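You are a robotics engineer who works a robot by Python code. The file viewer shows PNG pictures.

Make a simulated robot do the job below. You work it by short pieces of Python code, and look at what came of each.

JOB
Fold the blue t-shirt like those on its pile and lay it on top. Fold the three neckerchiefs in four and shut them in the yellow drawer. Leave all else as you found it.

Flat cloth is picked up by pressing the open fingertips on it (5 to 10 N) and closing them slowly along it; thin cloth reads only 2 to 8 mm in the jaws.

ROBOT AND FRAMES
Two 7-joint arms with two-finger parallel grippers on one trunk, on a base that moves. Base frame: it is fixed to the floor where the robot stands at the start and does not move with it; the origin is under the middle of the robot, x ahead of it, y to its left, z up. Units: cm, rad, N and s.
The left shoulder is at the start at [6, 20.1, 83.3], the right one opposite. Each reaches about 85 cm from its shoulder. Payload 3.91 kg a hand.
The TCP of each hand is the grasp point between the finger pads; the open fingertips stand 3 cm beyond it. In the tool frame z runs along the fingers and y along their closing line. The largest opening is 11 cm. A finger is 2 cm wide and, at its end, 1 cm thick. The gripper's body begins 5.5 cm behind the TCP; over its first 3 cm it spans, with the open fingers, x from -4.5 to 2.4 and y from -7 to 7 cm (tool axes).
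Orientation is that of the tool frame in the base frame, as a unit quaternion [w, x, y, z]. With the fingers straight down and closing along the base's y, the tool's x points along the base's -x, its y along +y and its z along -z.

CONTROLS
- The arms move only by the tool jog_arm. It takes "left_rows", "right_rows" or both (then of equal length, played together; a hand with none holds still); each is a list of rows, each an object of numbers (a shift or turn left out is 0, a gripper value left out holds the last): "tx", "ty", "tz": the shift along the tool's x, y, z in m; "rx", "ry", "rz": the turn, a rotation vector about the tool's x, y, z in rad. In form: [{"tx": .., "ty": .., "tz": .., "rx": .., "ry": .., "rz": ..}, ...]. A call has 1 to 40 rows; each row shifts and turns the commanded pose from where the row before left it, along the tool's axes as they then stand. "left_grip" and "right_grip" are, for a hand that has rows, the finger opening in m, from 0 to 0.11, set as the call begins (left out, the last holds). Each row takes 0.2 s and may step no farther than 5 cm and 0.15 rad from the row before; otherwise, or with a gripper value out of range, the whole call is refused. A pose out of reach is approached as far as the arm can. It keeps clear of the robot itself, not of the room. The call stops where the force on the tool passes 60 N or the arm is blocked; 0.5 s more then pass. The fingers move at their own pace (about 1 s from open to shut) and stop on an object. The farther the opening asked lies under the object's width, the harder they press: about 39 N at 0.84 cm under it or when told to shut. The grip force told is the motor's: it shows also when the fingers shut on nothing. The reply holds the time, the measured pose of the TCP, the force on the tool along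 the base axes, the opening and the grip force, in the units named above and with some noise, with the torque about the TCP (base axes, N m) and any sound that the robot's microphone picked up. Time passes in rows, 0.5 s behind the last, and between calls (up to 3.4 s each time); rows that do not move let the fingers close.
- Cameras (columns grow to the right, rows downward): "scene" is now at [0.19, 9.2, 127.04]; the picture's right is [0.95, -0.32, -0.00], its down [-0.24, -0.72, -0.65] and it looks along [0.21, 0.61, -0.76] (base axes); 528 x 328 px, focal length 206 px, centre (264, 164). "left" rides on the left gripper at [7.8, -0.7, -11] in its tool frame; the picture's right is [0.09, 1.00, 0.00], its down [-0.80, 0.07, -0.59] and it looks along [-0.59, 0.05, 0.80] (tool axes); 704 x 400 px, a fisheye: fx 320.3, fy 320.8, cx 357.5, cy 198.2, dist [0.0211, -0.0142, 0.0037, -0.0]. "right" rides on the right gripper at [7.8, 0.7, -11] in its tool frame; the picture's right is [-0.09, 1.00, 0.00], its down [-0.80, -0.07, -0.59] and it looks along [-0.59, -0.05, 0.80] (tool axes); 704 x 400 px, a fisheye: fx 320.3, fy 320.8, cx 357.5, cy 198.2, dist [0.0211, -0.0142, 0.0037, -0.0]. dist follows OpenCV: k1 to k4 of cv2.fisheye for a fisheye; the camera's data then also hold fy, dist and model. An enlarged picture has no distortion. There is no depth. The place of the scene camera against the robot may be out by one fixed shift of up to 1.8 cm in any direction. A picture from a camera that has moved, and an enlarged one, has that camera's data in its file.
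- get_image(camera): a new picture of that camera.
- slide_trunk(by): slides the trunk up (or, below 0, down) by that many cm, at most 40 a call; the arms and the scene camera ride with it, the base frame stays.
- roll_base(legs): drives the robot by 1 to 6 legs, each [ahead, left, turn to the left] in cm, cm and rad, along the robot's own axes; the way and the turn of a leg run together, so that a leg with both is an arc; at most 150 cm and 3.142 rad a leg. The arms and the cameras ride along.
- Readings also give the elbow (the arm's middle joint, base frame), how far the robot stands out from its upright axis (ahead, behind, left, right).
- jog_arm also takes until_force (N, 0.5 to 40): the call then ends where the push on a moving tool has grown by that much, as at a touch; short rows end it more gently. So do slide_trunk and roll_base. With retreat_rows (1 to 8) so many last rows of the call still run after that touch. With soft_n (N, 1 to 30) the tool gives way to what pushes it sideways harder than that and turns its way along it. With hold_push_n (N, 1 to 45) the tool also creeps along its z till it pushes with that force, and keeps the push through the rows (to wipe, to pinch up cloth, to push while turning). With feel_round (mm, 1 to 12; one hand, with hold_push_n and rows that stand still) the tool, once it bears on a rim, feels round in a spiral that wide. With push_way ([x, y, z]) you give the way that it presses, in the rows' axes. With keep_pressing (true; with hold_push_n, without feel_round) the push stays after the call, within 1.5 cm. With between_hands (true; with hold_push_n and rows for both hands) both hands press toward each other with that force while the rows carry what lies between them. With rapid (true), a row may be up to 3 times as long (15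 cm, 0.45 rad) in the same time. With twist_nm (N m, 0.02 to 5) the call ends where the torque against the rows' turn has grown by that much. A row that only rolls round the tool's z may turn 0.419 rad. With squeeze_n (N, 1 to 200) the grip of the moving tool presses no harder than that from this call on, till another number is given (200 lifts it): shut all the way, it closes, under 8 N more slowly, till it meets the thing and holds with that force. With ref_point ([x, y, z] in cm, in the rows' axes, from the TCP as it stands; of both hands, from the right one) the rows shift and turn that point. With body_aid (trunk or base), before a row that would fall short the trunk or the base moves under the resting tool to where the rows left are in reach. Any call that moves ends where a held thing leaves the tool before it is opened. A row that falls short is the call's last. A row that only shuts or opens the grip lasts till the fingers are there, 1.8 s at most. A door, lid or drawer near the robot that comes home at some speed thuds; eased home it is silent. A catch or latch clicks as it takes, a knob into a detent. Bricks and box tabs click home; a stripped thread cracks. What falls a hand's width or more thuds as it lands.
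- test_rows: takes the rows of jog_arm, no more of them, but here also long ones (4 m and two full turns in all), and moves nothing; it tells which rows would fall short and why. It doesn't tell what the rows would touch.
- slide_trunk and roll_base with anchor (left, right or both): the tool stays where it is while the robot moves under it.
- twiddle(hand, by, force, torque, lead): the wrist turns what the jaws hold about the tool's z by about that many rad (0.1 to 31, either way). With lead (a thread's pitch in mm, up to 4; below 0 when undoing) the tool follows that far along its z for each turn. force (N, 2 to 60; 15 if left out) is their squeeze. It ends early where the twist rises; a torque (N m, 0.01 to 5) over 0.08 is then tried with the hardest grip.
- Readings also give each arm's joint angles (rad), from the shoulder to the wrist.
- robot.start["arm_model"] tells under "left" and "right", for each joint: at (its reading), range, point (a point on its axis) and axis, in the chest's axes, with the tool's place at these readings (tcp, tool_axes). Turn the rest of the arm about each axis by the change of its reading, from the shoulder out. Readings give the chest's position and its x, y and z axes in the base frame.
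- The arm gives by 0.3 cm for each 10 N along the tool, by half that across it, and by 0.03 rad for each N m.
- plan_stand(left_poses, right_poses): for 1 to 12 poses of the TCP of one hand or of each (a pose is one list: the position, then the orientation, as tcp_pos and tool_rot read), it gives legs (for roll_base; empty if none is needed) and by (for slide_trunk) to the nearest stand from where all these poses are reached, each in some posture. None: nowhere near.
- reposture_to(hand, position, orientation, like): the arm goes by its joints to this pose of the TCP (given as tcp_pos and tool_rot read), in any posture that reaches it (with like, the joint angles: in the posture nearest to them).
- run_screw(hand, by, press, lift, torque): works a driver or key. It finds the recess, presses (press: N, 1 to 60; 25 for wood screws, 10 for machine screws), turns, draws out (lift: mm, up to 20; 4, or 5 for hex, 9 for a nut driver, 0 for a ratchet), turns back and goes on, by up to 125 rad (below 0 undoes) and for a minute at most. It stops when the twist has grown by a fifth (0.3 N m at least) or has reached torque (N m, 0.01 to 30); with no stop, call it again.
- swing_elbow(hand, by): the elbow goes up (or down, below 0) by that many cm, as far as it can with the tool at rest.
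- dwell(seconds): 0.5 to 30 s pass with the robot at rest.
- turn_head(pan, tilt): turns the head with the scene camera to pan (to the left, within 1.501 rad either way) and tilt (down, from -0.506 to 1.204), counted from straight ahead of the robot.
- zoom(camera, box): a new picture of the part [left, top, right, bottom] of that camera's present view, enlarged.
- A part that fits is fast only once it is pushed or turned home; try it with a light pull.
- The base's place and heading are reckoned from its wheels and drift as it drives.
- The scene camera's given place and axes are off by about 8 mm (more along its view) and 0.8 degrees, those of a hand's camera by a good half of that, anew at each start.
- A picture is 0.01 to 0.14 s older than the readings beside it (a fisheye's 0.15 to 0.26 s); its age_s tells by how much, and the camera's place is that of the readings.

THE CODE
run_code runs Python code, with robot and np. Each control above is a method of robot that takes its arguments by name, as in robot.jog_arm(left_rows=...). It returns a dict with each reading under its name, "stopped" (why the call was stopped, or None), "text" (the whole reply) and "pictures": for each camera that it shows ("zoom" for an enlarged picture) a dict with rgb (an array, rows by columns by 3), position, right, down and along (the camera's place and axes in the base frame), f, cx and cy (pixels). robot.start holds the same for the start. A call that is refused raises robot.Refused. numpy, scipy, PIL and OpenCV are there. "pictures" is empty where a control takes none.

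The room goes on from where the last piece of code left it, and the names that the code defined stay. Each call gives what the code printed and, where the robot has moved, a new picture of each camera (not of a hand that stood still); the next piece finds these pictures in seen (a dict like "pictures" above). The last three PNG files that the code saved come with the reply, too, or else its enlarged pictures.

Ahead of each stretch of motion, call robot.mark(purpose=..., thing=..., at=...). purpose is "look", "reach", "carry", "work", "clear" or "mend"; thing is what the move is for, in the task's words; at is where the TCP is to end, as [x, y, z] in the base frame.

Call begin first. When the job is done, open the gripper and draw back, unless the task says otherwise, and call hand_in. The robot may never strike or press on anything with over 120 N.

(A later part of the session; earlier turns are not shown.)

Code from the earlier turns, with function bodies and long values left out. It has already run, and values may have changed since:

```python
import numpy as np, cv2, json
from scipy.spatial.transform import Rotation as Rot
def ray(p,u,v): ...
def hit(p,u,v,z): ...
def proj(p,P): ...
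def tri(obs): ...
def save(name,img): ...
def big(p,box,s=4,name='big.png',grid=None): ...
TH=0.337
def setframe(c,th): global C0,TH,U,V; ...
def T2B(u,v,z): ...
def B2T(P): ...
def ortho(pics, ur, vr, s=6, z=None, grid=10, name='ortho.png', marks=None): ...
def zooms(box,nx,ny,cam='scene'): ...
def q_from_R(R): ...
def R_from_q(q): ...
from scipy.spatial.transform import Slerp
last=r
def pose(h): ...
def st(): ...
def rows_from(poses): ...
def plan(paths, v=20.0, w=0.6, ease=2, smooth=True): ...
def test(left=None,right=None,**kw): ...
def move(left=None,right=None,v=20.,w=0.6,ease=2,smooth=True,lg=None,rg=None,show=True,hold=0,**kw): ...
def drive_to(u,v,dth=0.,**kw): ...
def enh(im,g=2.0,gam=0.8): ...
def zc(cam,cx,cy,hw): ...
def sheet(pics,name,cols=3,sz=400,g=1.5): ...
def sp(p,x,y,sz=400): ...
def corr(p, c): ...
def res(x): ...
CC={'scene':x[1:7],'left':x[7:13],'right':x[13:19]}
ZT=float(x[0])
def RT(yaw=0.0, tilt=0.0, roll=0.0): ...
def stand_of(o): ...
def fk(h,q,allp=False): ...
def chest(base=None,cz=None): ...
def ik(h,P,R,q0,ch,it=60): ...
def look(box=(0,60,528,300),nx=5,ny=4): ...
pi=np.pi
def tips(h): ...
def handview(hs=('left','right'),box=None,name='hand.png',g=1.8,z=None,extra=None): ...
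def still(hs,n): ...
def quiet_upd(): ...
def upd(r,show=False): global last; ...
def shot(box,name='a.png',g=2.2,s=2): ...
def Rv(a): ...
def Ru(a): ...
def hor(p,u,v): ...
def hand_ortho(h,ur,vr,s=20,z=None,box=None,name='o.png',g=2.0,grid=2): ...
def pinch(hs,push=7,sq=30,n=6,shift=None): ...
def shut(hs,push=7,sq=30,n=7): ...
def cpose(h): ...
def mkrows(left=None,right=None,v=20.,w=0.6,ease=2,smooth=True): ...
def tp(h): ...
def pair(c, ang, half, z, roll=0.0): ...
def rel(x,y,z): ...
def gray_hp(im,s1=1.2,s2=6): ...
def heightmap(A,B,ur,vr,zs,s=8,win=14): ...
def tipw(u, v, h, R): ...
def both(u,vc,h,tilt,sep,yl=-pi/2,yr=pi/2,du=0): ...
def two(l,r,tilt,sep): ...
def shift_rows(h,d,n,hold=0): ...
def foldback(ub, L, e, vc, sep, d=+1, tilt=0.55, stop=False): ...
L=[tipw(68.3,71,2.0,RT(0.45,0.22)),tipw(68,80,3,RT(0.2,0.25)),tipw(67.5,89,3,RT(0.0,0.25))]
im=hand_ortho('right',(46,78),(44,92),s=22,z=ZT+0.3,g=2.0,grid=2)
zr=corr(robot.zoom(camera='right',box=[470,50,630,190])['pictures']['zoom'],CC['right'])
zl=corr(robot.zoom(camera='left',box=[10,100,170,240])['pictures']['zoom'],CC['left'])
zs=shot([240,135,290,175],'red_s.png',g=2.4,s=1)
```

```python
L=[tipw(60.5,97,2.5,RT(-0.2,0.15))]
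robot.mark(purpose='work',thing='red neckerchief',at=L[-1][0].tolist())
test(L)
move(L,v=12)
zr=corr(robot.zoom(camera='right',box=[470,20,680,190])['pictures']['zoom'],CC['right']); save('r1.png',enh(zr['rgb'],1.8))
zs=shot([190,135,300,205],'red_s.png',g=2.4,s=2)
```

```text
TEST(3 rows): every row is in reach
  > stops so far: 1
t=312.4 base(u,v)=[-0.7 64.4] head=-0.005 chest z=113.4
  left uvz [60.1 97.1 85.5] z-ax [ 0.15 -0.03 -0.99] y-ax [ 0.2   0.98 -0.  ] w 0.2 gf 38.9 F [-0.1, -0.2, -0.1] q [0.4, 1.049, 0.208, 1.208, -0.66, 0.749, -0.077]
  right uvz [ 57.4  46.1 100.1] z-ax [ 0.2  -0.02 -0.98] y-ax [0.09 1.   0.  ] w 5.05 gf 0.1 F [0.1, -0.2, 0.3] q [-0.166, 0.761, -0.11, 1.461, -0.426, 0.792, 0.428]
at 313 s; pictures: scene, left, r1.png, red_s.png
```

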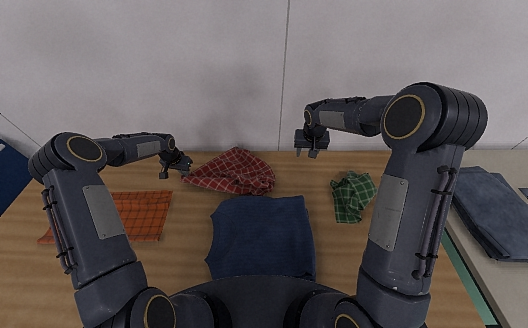

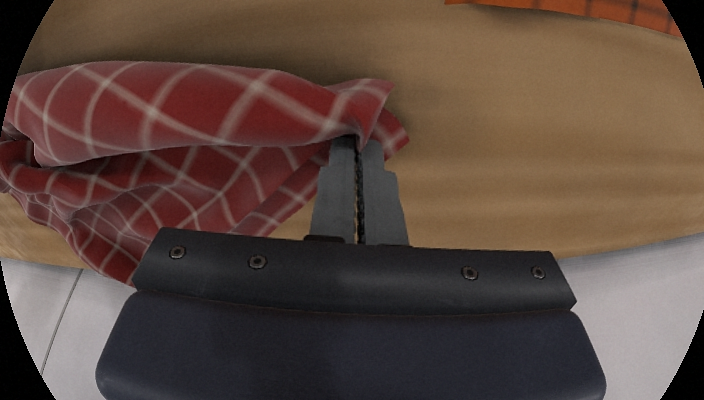

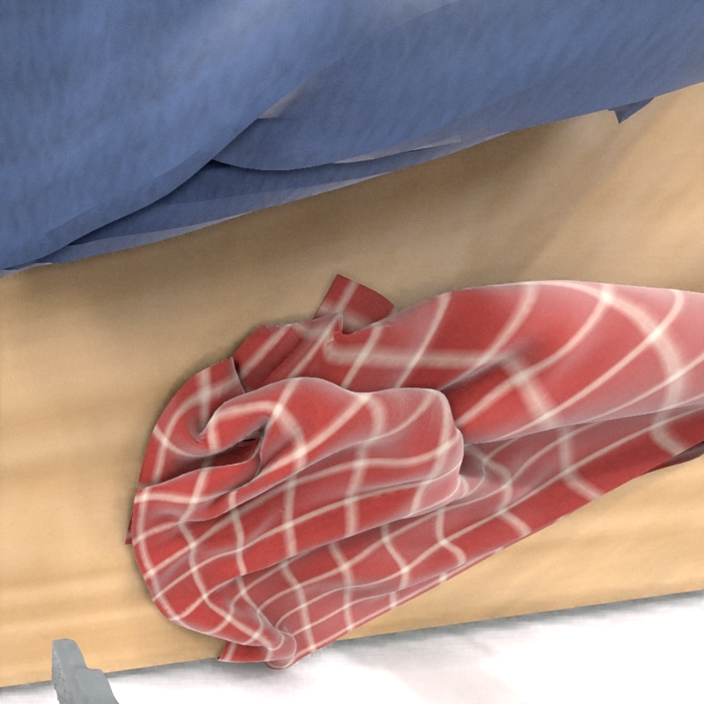

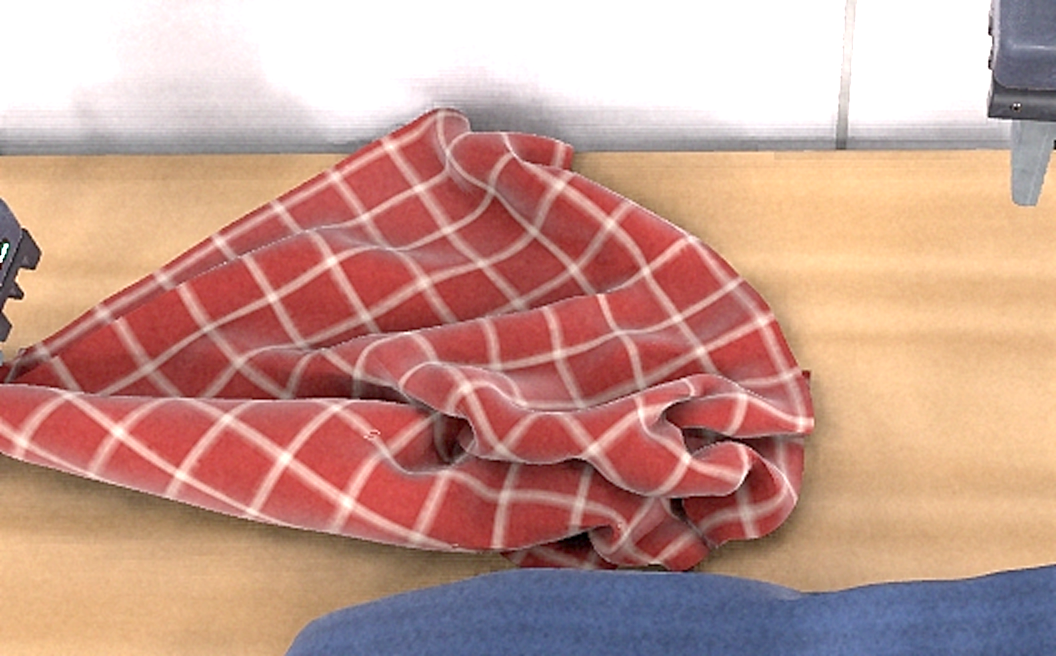

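```python
robot.mark(purpose='reach',thing='red neckerchief',at=T2B(73.8,69,83).tolist())
drive_to(0.3,84,anchor='left')
Rr=[tipw(72.5,68,7,RT(0.0,0.4))]
test(None,Rr)
```

```text
leg [9.7200e-01 1.9569e+01 5.0000e-03]
  > stops so far: 1
t=317.3 base(u,v)=[-0. 84.] head=-0.002 chest z=113.3
  left uvz [59.9 97.3 85.5] z-ax [ 0.15 -0.03 -0.99] y-ax [ 0.2   0.98 -0.  ] w 0.2 gf 39.4 F [-0.1, -0.1, -0.3] q [-0.005, 1.124, 0.108, 1.319, -0.702, 0.682, 0.368]
  right uvz [ 58.4  66.2 100. ] z-ax [ 0.2  -0.01 -0.98] y-ax [0.09 1.   0.  ] w 5.05 gf 0.0 F [0.3, -0.3, 0.6] q [-0.166, 0.759, -0.11, 1.461, -0.426, 0.794, 0.428]
TEST(5 rows): every row is in reach
at 317 s; pictures: scene, right
```

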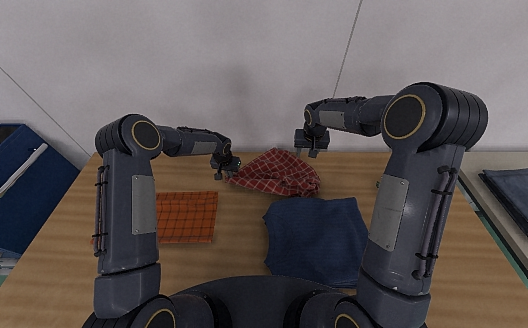

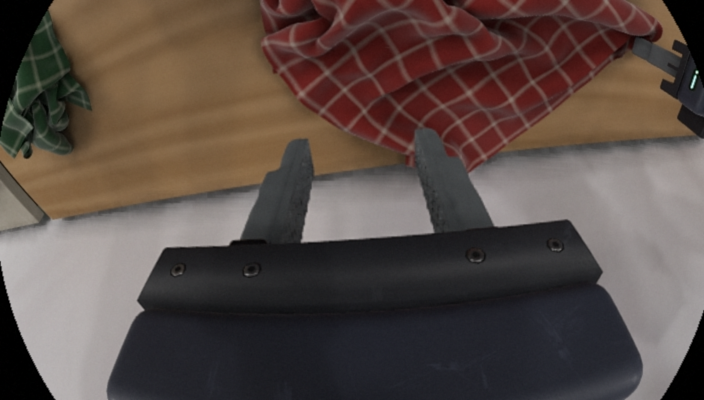

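```python
Rr=[tipw(73,70,6.5,RT(0.0,0.4))]
move(None,Rr,v=20)
hv=handview(('right',),z=ZT+0.1,box=[230,0,490,260])
im=hand_ortho('right',(62,80),(58,82),s=36,z=ZT+0.3,g=2.0,grid=2); save('red_o.png',im)
zs=shot([255,135,305,175],'red_s.png',g=2.4,s=2)
```

```text
> stops so far: 1
t=319.1 base(u,v)=[-0. 84.] head=-0.002 chest z=113.3
  left uvz [59.9 97.3 85.5] z-ax [ 0.15 -0.03 -0.99] y-ax [ 0.2   0.98 -0.  ] w 0.2 gf 38.0 F [-0.1, 0.0, -0.2] q [-0.005, 1.122, 0.108, 1.321, -0.702, 0.681, 0.37]
  right uvz [71.9 70.  89.3] z-ax [ 0.39  0.   -0.92] y-ax [-0.  1. -0.] w 5.05 gf 0.2 F [-0.1, -0.1, 0.1] q [-0.112, 1.236, -0.099, 0.946, -0.464, 0.625, 0.354]
at 319 s; pictures: scene, right, hand.png, red_o.png, red_s.png
```

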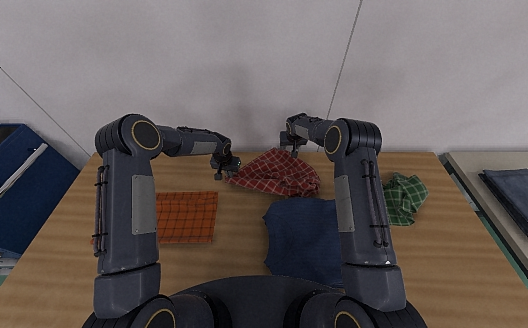

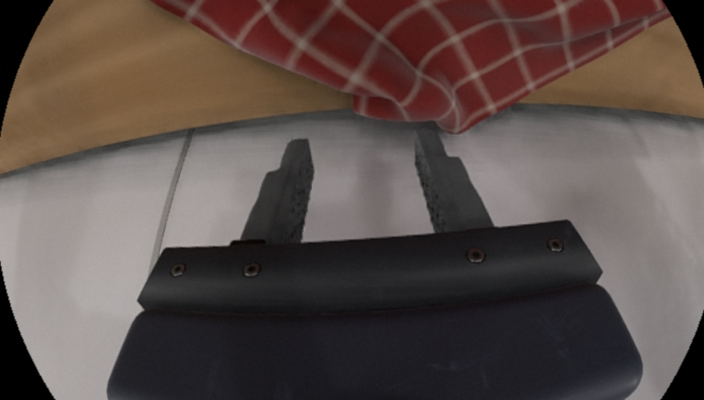

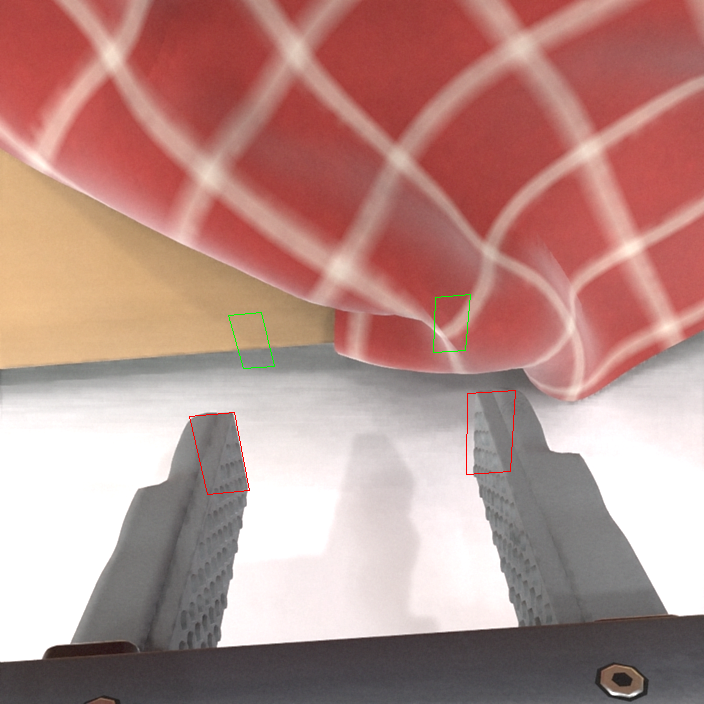

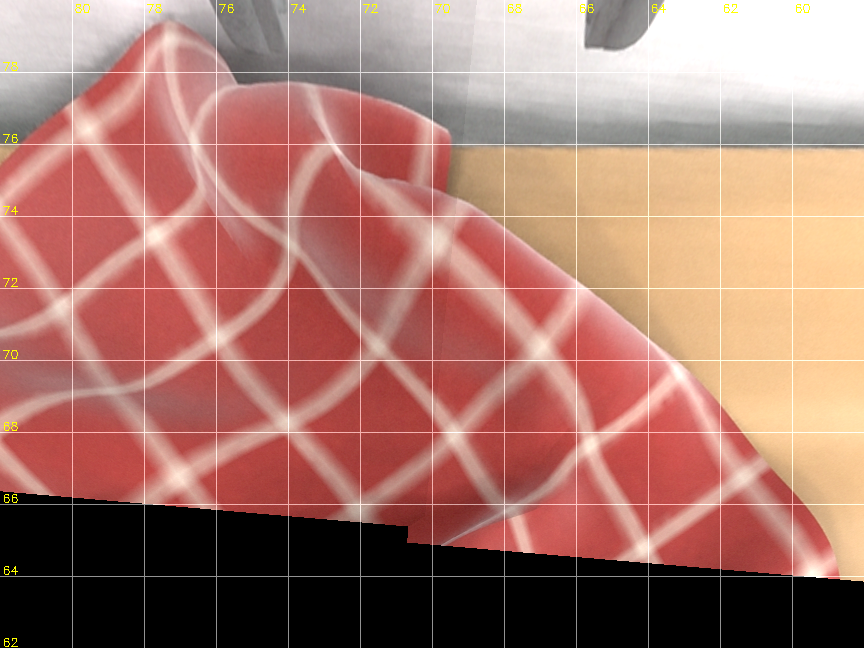

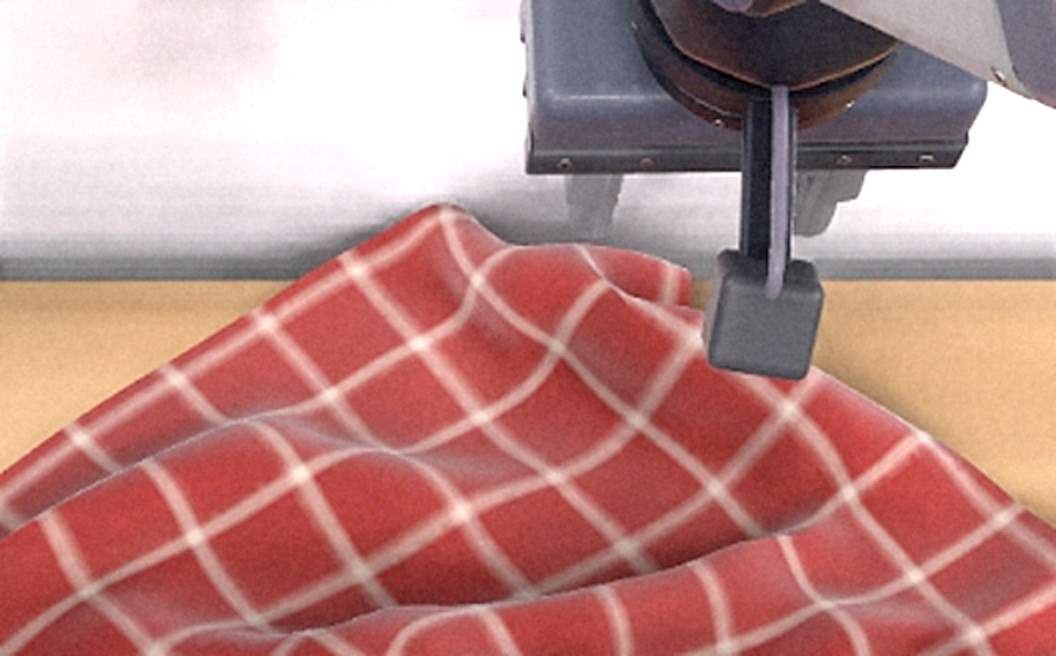

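```python
L=[tipw(61,93,14,RT(-0.1,0.3)),tipw(61,86,32,RT(0,0.5)),tipw(61,82,50,RT(0,0.7))]
Rr=[tipw(69,63,11,RT(0,0.35,0.1)),tipw(65,58,14,RT(0,0.3,0.25)),tipw(62,56,16,RT(0,0.25,0.4))]
robot.mark(purpose='work',thing='red neckerchief',at=L[-1][0].tolist())
o=test(L,Rr)
if 'every row' in o['text']:
    move(L,Rr,v=20,hold=3)
    zs=shot([215,55,335,205],'red_s.png',g=2.4,s=2)
```

```text
TEST(13 rows): every row is in reach
  > stops so far: 1
t=323.6 base(u,v)=[-0. 84.] head=-0.002 chest z=113.3
  left uvz [ 59.   82.  132.4] z-ax [ 0.64  0.   -0.77] y-ax [0.   1.   0.01] w 0.2 gf 39.3 F [-1.1, -0.9, -1.4] q [-0.672, 0.637, 0.047, 1.0, -0.756, 1.199, 0.744]
  right uvz [61.2 54.8 98.8] z-ax [ 0.23  0.39 -0.89] y-ax [-0.09  0.92  0.38] w 5.05 gf 0.0 F [0.2, -0.3, 0.1] q [0.473, 0.822, 0.332, 1.239, -0.152, 0.899, -0.274]
at 324 s; pictures: scene, right, left, red_s.png
```

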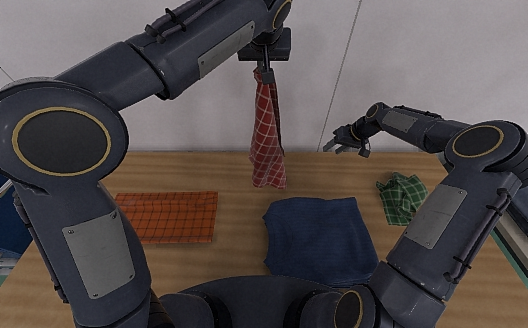

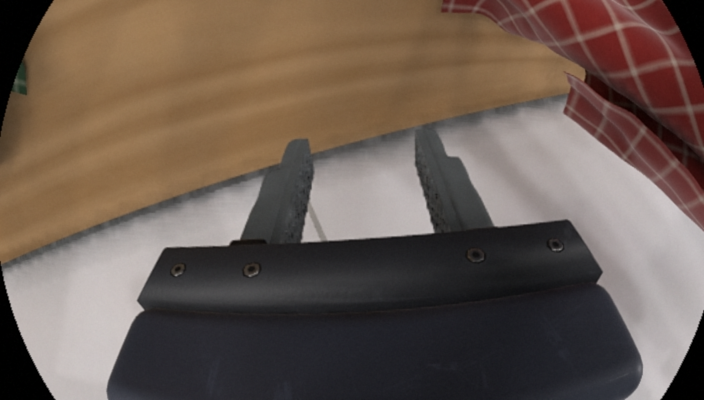

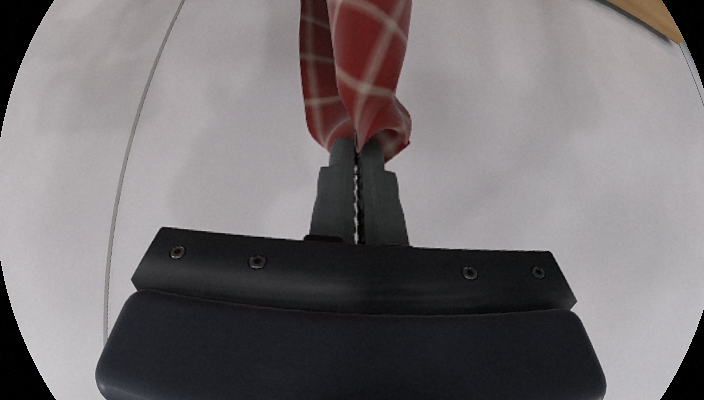

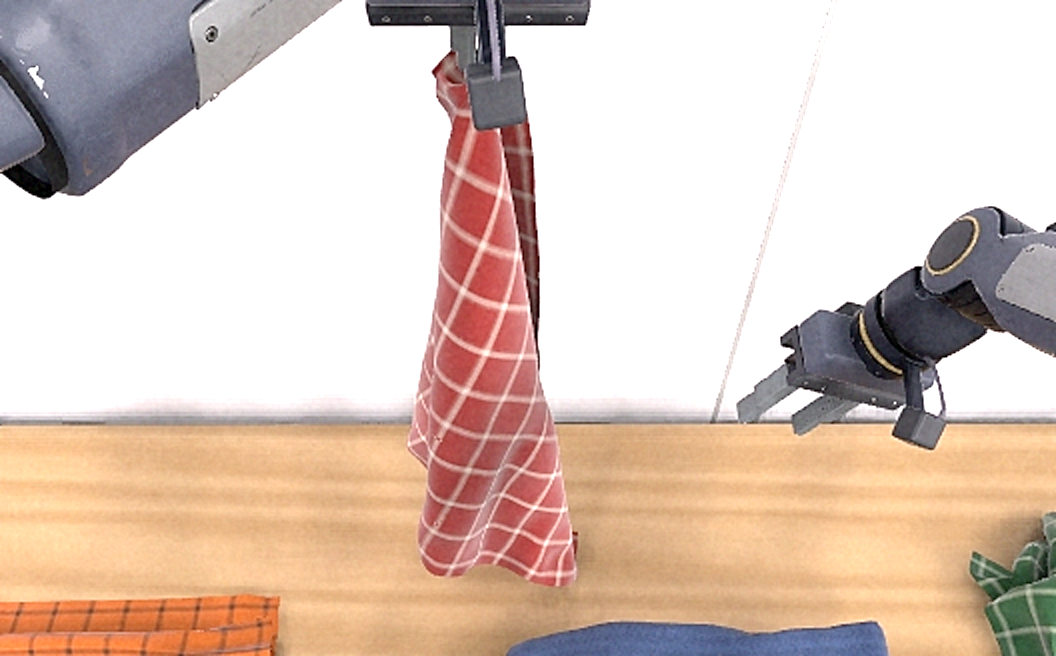

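```python
zr=corr(robot.zoom(camera='right',box=[480,0,704,260])['pictures']['zoom'],CC['right']); save('r1.png',enh(zr['rgb'],2.0))
print(zr['rgb'].shape,B2T(zr['position']))
def raypts(p,x,y,key,vals):
    o=B2T(p['position']); d=ray(p,x,y); d=np.array([d@U,d@V,d[2]]); k='uvz'.index(key)
    return [ (o+d*(t-o[k])/d[k]).round(1) for t in vals]
zl=corr(robot.zoom(camera='left',box=[260,0,460,200])['pictures']['zoom'],CC['left']); save('l1.png',enh(zl['rgb'],2.0))
```

```text
(704, 704, 3) [ 51.17452211  50.8619476  106.96251984]
at 327 s; pictures: r1.png, l1.png
```

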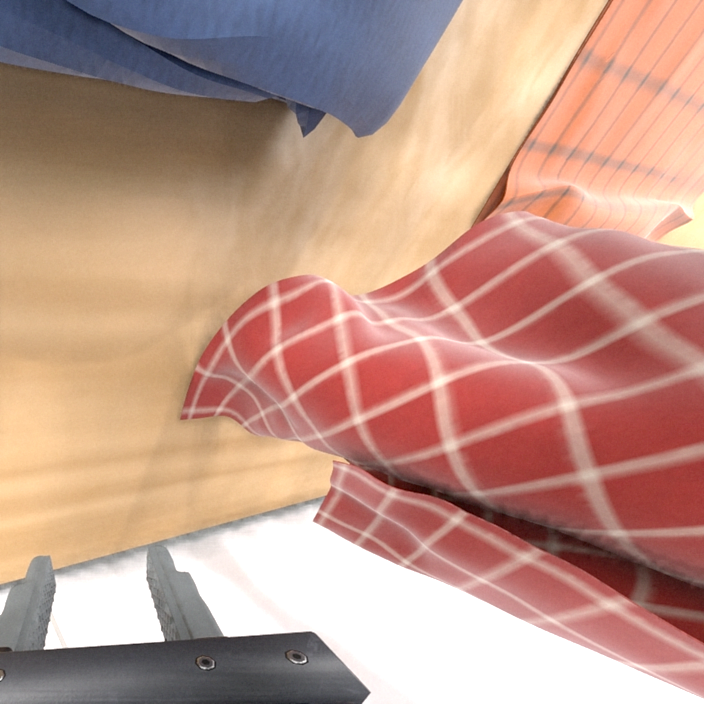

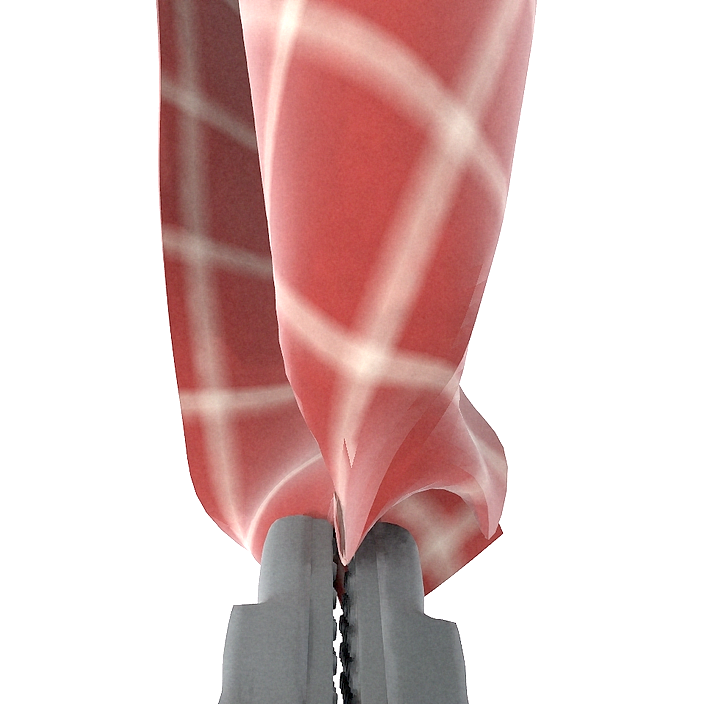

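```python
print('B',raypts(zr,314,520,'v',[78,80,82,84]))
print('Bfold',raypts(zr,336,462,'v',[78,80,82,84]))
print('edge up',raypts(zr,640,672,'v',[78,80,82,84]))
X,e=tri([(zr,181,418),(zs,577/2,533/2)]); print('D',B2T(X).round(1),e)
def Rair(yaw=-pi/2,el=0.):   # fingers toward +v (el: down slope), camera up
    return Rot.from_rotvec([0,0,TH]).as_matrix()@Rot.from_rotvec([pi/2-el,0,0]).as_matrix()@Rot.from_rotvec([0,0,-TH]).as_matrix()@RT(yaw)
print((Rot.from_rotvec([0,0,-TH]).as_matrix()@Rair()).round(2))
for uu in (45,50,55):
  for zz in (54,58):
    P,R=tipw(uu,92,zz,RT(-1.4,0.7)); q,e,er=ik('left',P,R,last['left_joint angles'],chest())
    P,R=tipw(uu,87,zz-37,Rair(el=0.2)); q2,e2_,er2=ik('right',P,R,last['right_joint angles'],chest())
    print(uu,zz,round(e,1),q.round(2),round(e2_,1),q2.round(2))
```

```text
B [array([65.4, 78. , 94.3]), array([66.4, 80. , 93.4]), array([67.5, 82. , 92.4]), array([68.5, 84. , 91.5])]
Bfold [array([60.8, 78. , 93.2]), array([61.6, 80. , 92.1]), array([62.3, 82. , 91.1]), array([63. , 84. , 90.1])]
edge up [array([ 63.6,  78. , 111.7]), array([ 64.5,  80. , 112. ]), array([ 65.4,  82. , 112.4]), array([ 66.3,  84. , 112.7])]
D [60.7 72.5 79.7] [np.float64(0.10896244614768442), np.float64(0.10896244614773244)]
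[[-0.  1.  0.]
 [ 0.  0.  1.]
 [ 1.  0. -0.]]
45 54 0.0 [ 0.03  0.21  0.41  1.24  0.2   1.48 -1.06] 0.0 [0.5  1.08 0.52 1.81 0.86 0.75 0.62]
45 58 0.0 [-0.02  0.25  0.43  1.07  0.16  1.6  -0.98] 0.0 [0.46 0.97 0.52 1.84 0.91 0.78 0.67]
50 54 0.0 [ 0.06  0.38  0.51  1.03  0.09  1.53 -1.02] 0.0 [0.43 1.12 0.49 1.61 0.8  0.84 0.75]
50 58 0.0 [-0.01  0.43  0.51  0.84  0.05  1.66 -0.95] 0.0 [0.4  1.02 0.49 1.65 0.84 0.86 0.8 ]
55 54 0.0 [ 0.02  0.57  0.56  0.77 -0.03  1.62 -1.  ] 0.0 [0.36 1.19 0.46 1.39 0.75 0.94 0.87]
55 58 0.0 [-0.09  0.64  0.55  0.51 -0.07  1.79 -0.95] 0.0 [0.34 1.1  0.46 1.43 0.78 0.95 0.92]
at 327 s; pictures: none, as the robot has not moved
```

```python
L=[tipw(57,88,57,RT(-0.6,0.7)),tipw(50,93,58.5,RT(-1.45,0.7))]
Rm=Slerp([0,1],Rot.from_matrix([pose('right')[1],Rair(el=0.2)]))(0.5).as_matrix()
Rr=[tipw(56,64,20,Rm),tipw(50,74,21.5,Rair(el=0.2))]
robot.mark(purpose='reach',thing='red neckerchief',at=tipw(50,88,21.5,Rair(el=0.2))[0].tolist())
o=test(L,Rr)
if 'every row' in o['text']:
    move(L,Rr,v=15,w=0.55,hold=5,rg=6)
    zs=shot([180,70,300,230],'red_s.png',g=2.4,s=2)
    hv=handview(('right',),box=[230,0,490,260])
```

```text
TEST(17 rows): every row is in reach
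  > stops so far: 1
t=332.9 base(u,v)=[-0. 84.] head=-0.002 chest z=113.4
  left uvz [ 49.7  95.  140.8] z-ax [ 0.08 -0.64 -0.76] y-ax [0.99 0.12 0.  ] w 0.2 gf 38.7 F [-0.5, -1.5, -0.7] q [0.005, 0.454, 0.541, 0.784, 0.045, 1.724, -0.99]
  right uvz [ 50.   71.2 102.2] z-ax [-0.01  0.98 -0.2 ] y-ax [ 1.  0. -0.] w 6.05 gf 0.0 F [0.0, -0.4, 0.1] q [0.579, 0.909, 0.387, 1.571, 0.721, 1.173, 0.836]
at 334 s; pictures: scene, right, left, red_s.png, hand.png
```

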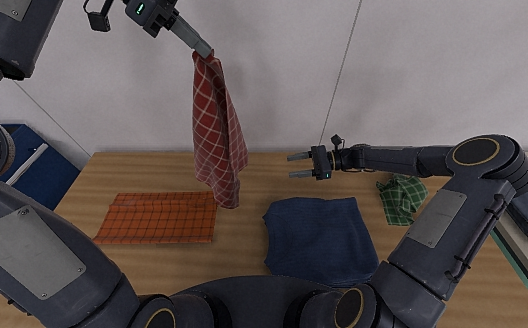

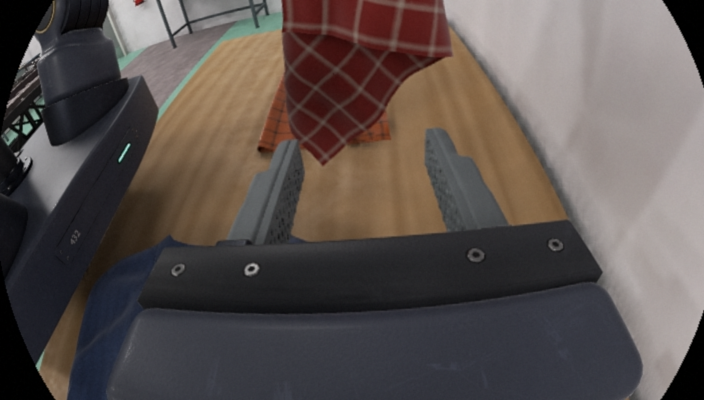

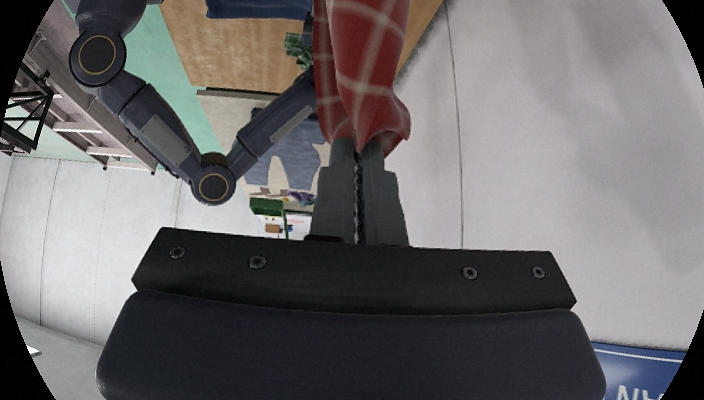

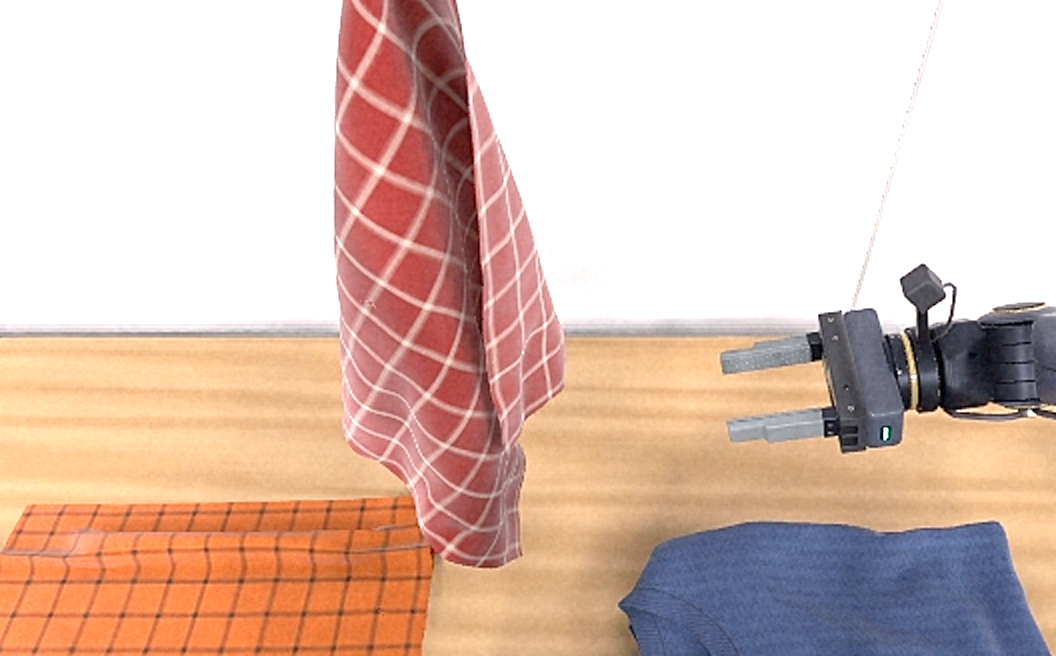

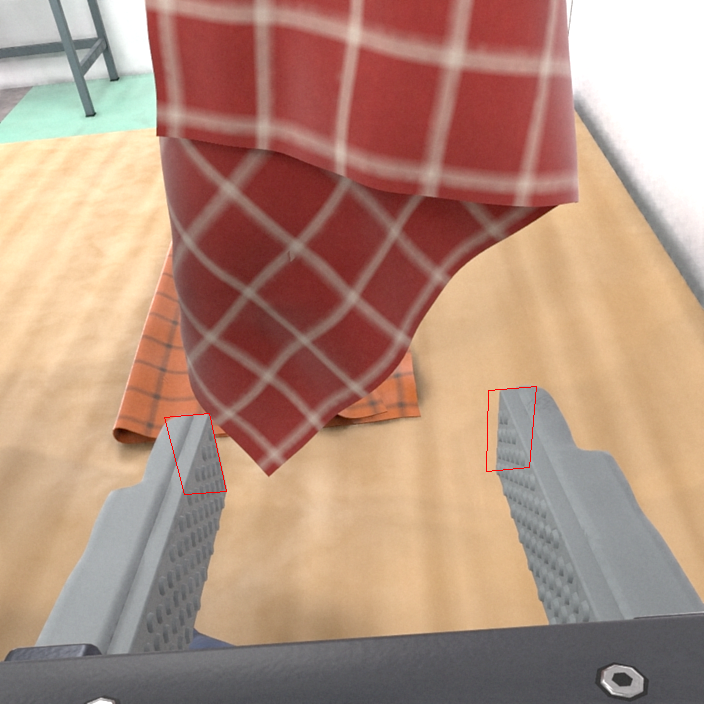

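```python
zr=corr(robot.zoom(camera='right',box=[230,0,490,260])['pictures']['zoom'],CC['right']); save('r1.png',enh(zr['rgb'],2.0))
zs=shot([200,130,270,215],'red_s.png',g=2.4,s=2)
```

```text
at 334 s; pictures: r1.png, red_s.png
```

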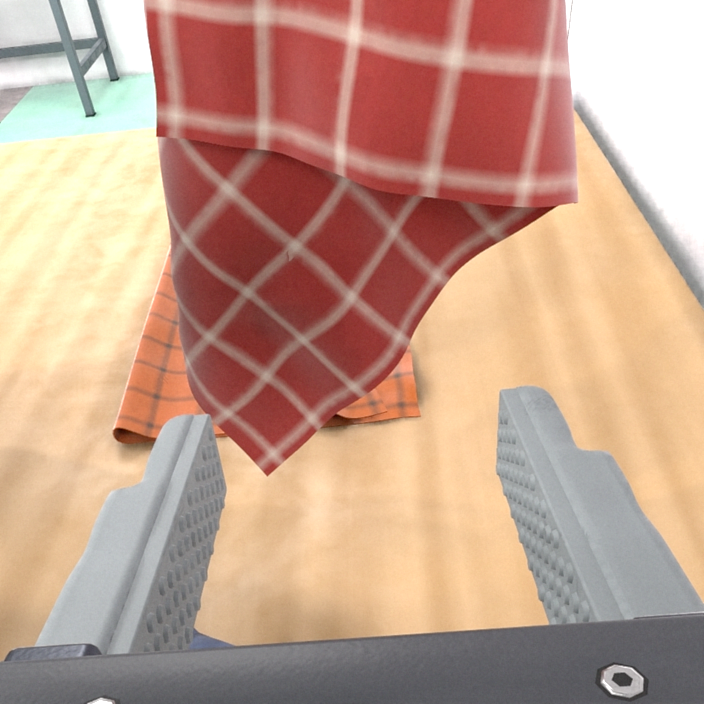

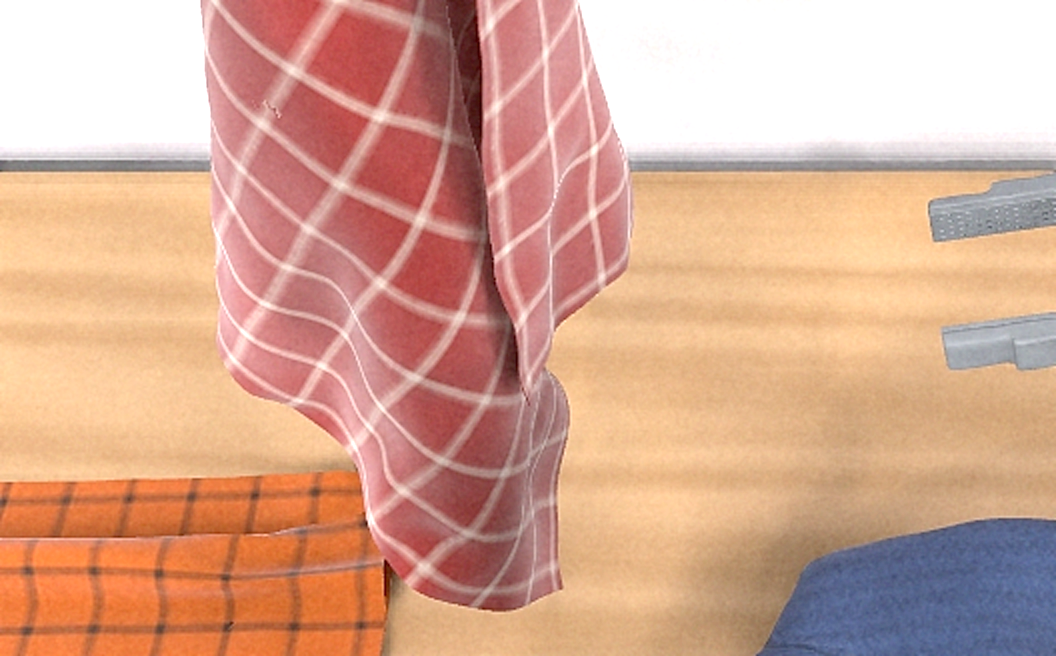

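```python
for nm,obs in [('B',[(zr,157,136),(zs,528/2,404/2)]),('fold',[(zr,578,203),(zs,628/2,268/2)]),('l4',[(zr,432,178),(zs,560/2,300/2)]),('l5',[(zr,527,188),(zs,601/2,268/2)]),('D',[(zr,268,475),(zs,563/2,588/2)])]:
    X,e=tri(obs); print(nm,B2T(X).round(1),np.round(e,2))
```

```text
B [ 42.9  91.8 102.6] [0.1 0.1]
fold [56.5 88.6 98.3] [2.66 2.66]
l4 [52.4 91.6 99.3] [1.45 1.45]
l5 [55.4 89.9 98.9] [2.07 2.07]
D [44.  92.2 84.4] [0.18 0.18]
at 334 s; pictures: none, as the robot has not moved
```

```python
def Rair2(az,el=0.,yaw=-pi/2):  # az: fingers turned from +v toward +u
    return Rot.from_rotvec([0,0,-az]).as_matrix()@Rair(yaw,el)
L=[tipw(50,93,58.5,RT(-0.1,0.7))]
Rr=[tipw(46.5,77,24,Rair2(0.35,0.15))]
o=test(L,Rr)
if 'every row' in o['text']:
    move(L,Rr,v=12,w=0.4,hold=5)
    zs=shot([205,120,285,215],'red_s.png',g=2.4,s=2)
    hv=handview(('right',),box=[230,0,490,260])
```

```text
TEST(12 rows): every row is in reach
  > stops so far: 1
t=339.0 base(u,v)=[-0. 84.] head=-0.002 chest z=113.4
  left uvz [ 48.1  93.2 140.9] z-ax [ 0.64 -0.07 -0.77] y-ax [0.1  0.99 0.  ] w 0.2 gf 38.9 F [-1.2, -0.9, -1.5] q [-0.419, 0.199, 0.354, 1.25, -0.712, 1.342, 0.559]
  right uvz [ 45.5  74.2 104.5] z-ax [ 0.34  0.93 -0.15] y-ax [ 0.94 -0.34  0.01] w 6.05 gf 0.1 F [-0.3, -0.6, 0.3] q [0.78, 0.777, 0.585, 2.053, 1.196, 0.763, 0.426]
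at 339 s; pictures: scene, right, left, red_s.png, hand.png
```

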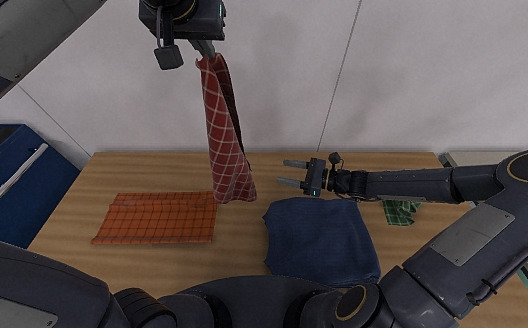

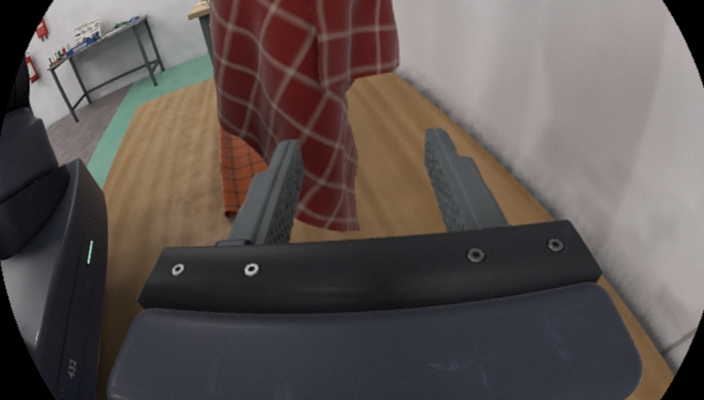

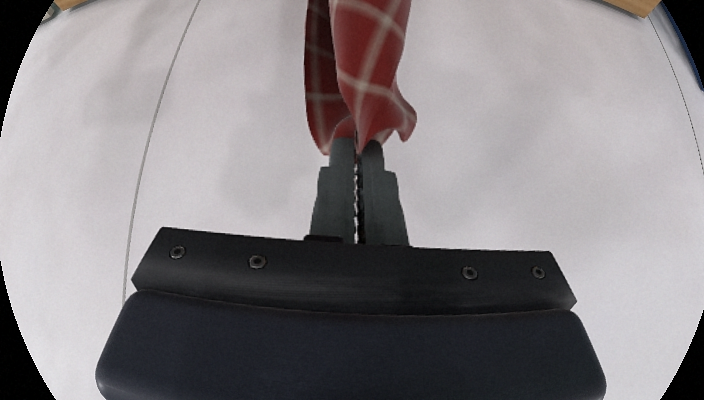

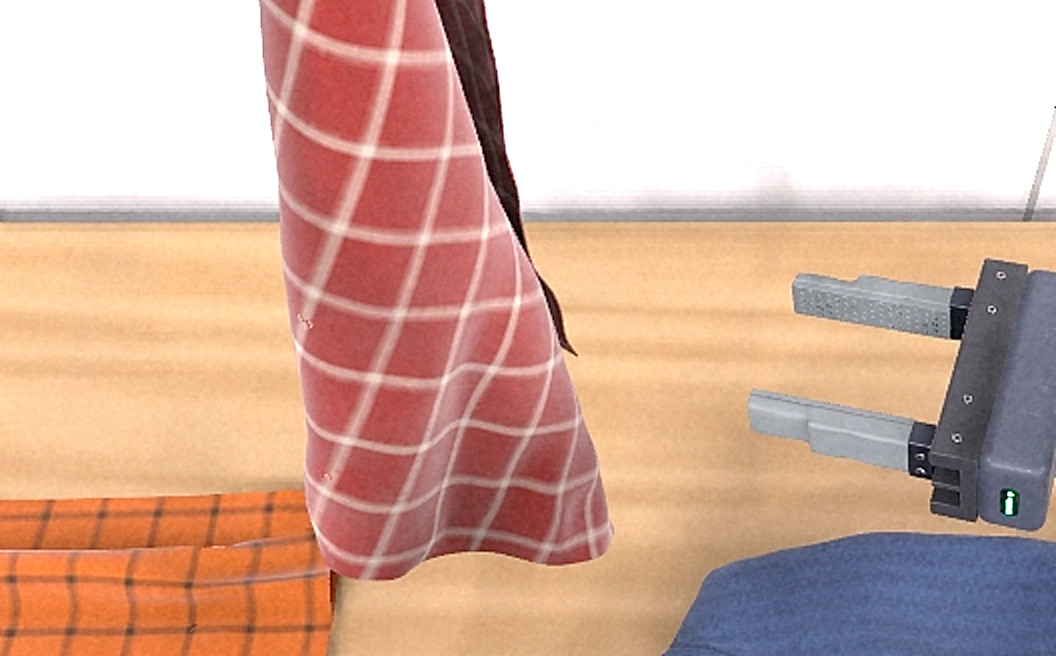

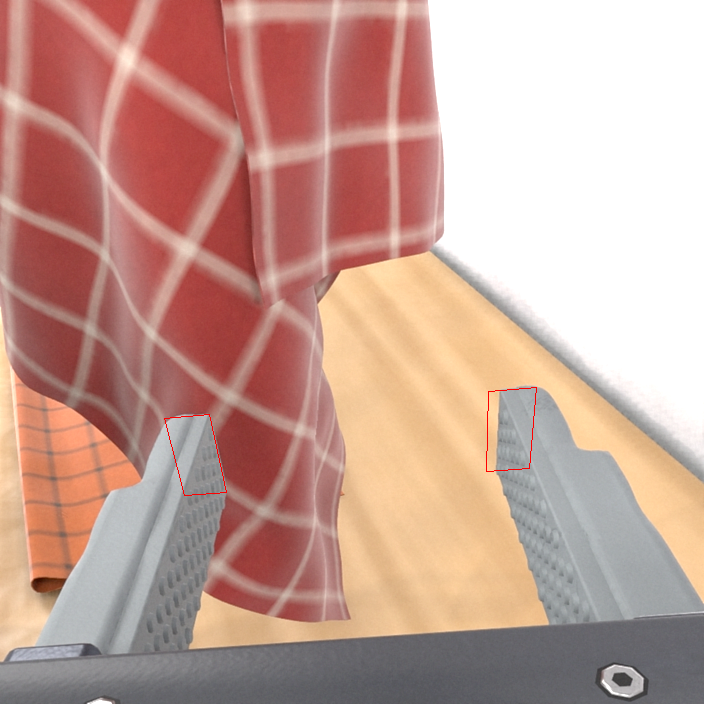

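```python
zr=hv['right']
X,e=tri([(zr,263,307),(zs,578/2,356/2)]); print('B',B2T(X).round(1),np.round(e,2))
X,e=tri([(zr,350,619),(zs,613/2,535/2)]); print('D',B2T(X).round(1),np.round(e,2))
# flap: walk along the lattice with known spacing
def walk(p,P0,px,d,far=True):
    o=np.array(p['position']); r=ray(p,*px); r=r/np.linalg.norm(r); b=(P0-o)@r; c=np.linalg.norm(P0-o-b*r)
    if c>d: return o+b*r
    s=np.sqrt(d*d-c*c); return o+(b+(s if far else -s))*r
B=tri([(zr,263,307),(zs,578/2,356/2)])[0]
p1=walk(zr,B,(272,287),0.9); p2=walk(zr,p1,(326,259),3.2); p3=walk(zr,p2,(396,243),3.2)
for p in (p1,p2,p3): print(B2T(p).round(1))
print('up', B2T(walk(zr,p1,(262,160),3.2,False)).round(1),B2T(walk(zr,p1,(262,160),3.2,True)).round(1))
z2=corr(robot.zoom(camera='right',box=[280,0,400,120])['pictures']['zoom'],CC['right']); save('r1.png',enh(z2['rgb'],2.0))
z3=corr(robot.zoom(camera='left',box=[270,0,400,130])['pictures']['zoom'],CC['left']); save('l1.png',enh(z3['rgb'],2.0))
```

```text
B [ 46.9  86.4 102.9] [0.17 0.17]
D [47.7 85.6 86.1] [1.04 1.04]
[ 47.5  86.9 103.4]
[ 50.   88.8 103.1]
[ 53.1  89.6 102.7]
up [ 48.   87.8 106.9] [ 48.   87.8 106.9]
at 339 s; pictures: r1.png, l1.png
```

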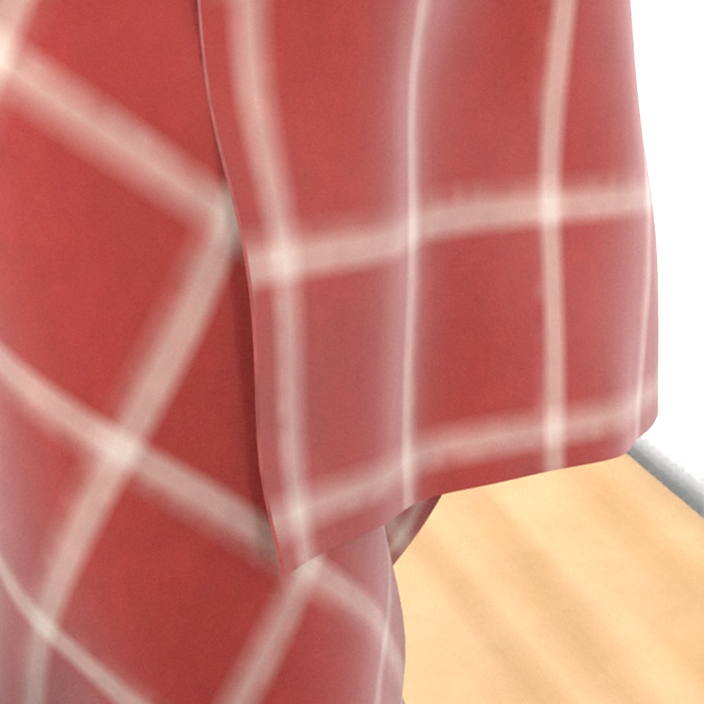

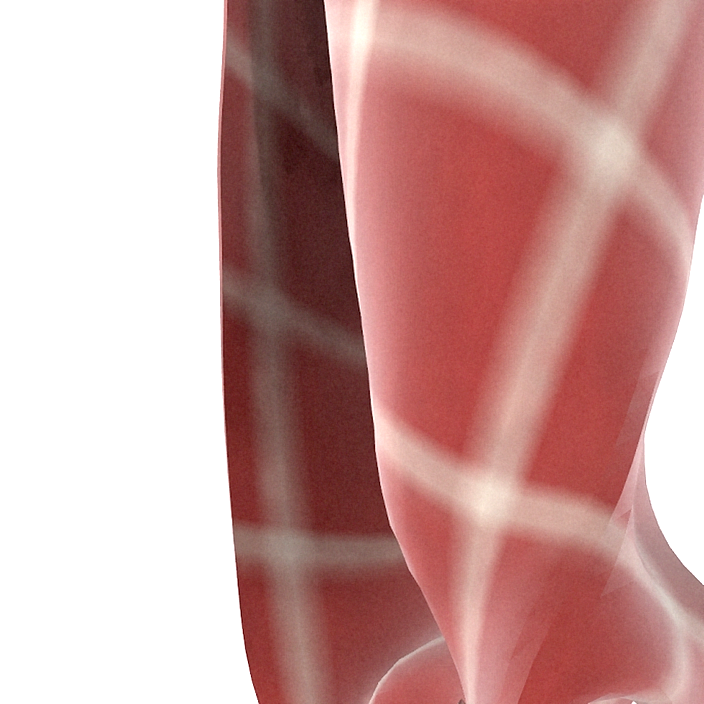

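```python
L=[tipw(50,93,58.5,RT(0.4,0.7))]
Rr=[tipw(47.2,81.0,24.5,Rair2(0.6,0.12))]
o=test(L,Rr)
if 'every row' in o['text']:
    move(L,Rr,v=8,w=0.3,hold=5,rg=3.2)
    zs=shot([215,135,275,205],'red_s.png',g=2.4,s=2)
    hv=handview(('right',),box=[260,0,460,200]); zr=hv['right']
```

```text
TEST(5 rows): every row is in reach
  > stops so far: 1
t=342.7 base(u,v)=[-0. 84.] head=-0.002 chest z=113.3
  left uvz [ 48.2  92.3 140.9] z-ax [ 0.59  0.25 -0.77] y-ax [-0.39  0.92  0.  ] w 0.2 gf 38.4 F [-0.8, -0.7, -1.3] q [-0.599, 0.368, 0.321, 1.11, -1.0, 1.651, 1.075]
  right uvz [ 45.5  78.6 105. ] z-ax [ 0.56  0.82 -0.13] y-ax [ 0.82 -0.57 -0.01] w 3.25 gf 0.1 F [-0.3, -0.1, 0.2] q [0.757, 0.864, 0.717, 2.244, 1.99, 0.616, -0.281]
at 343 s; pictures: scene, right, left, red_s.png, hand.png
```

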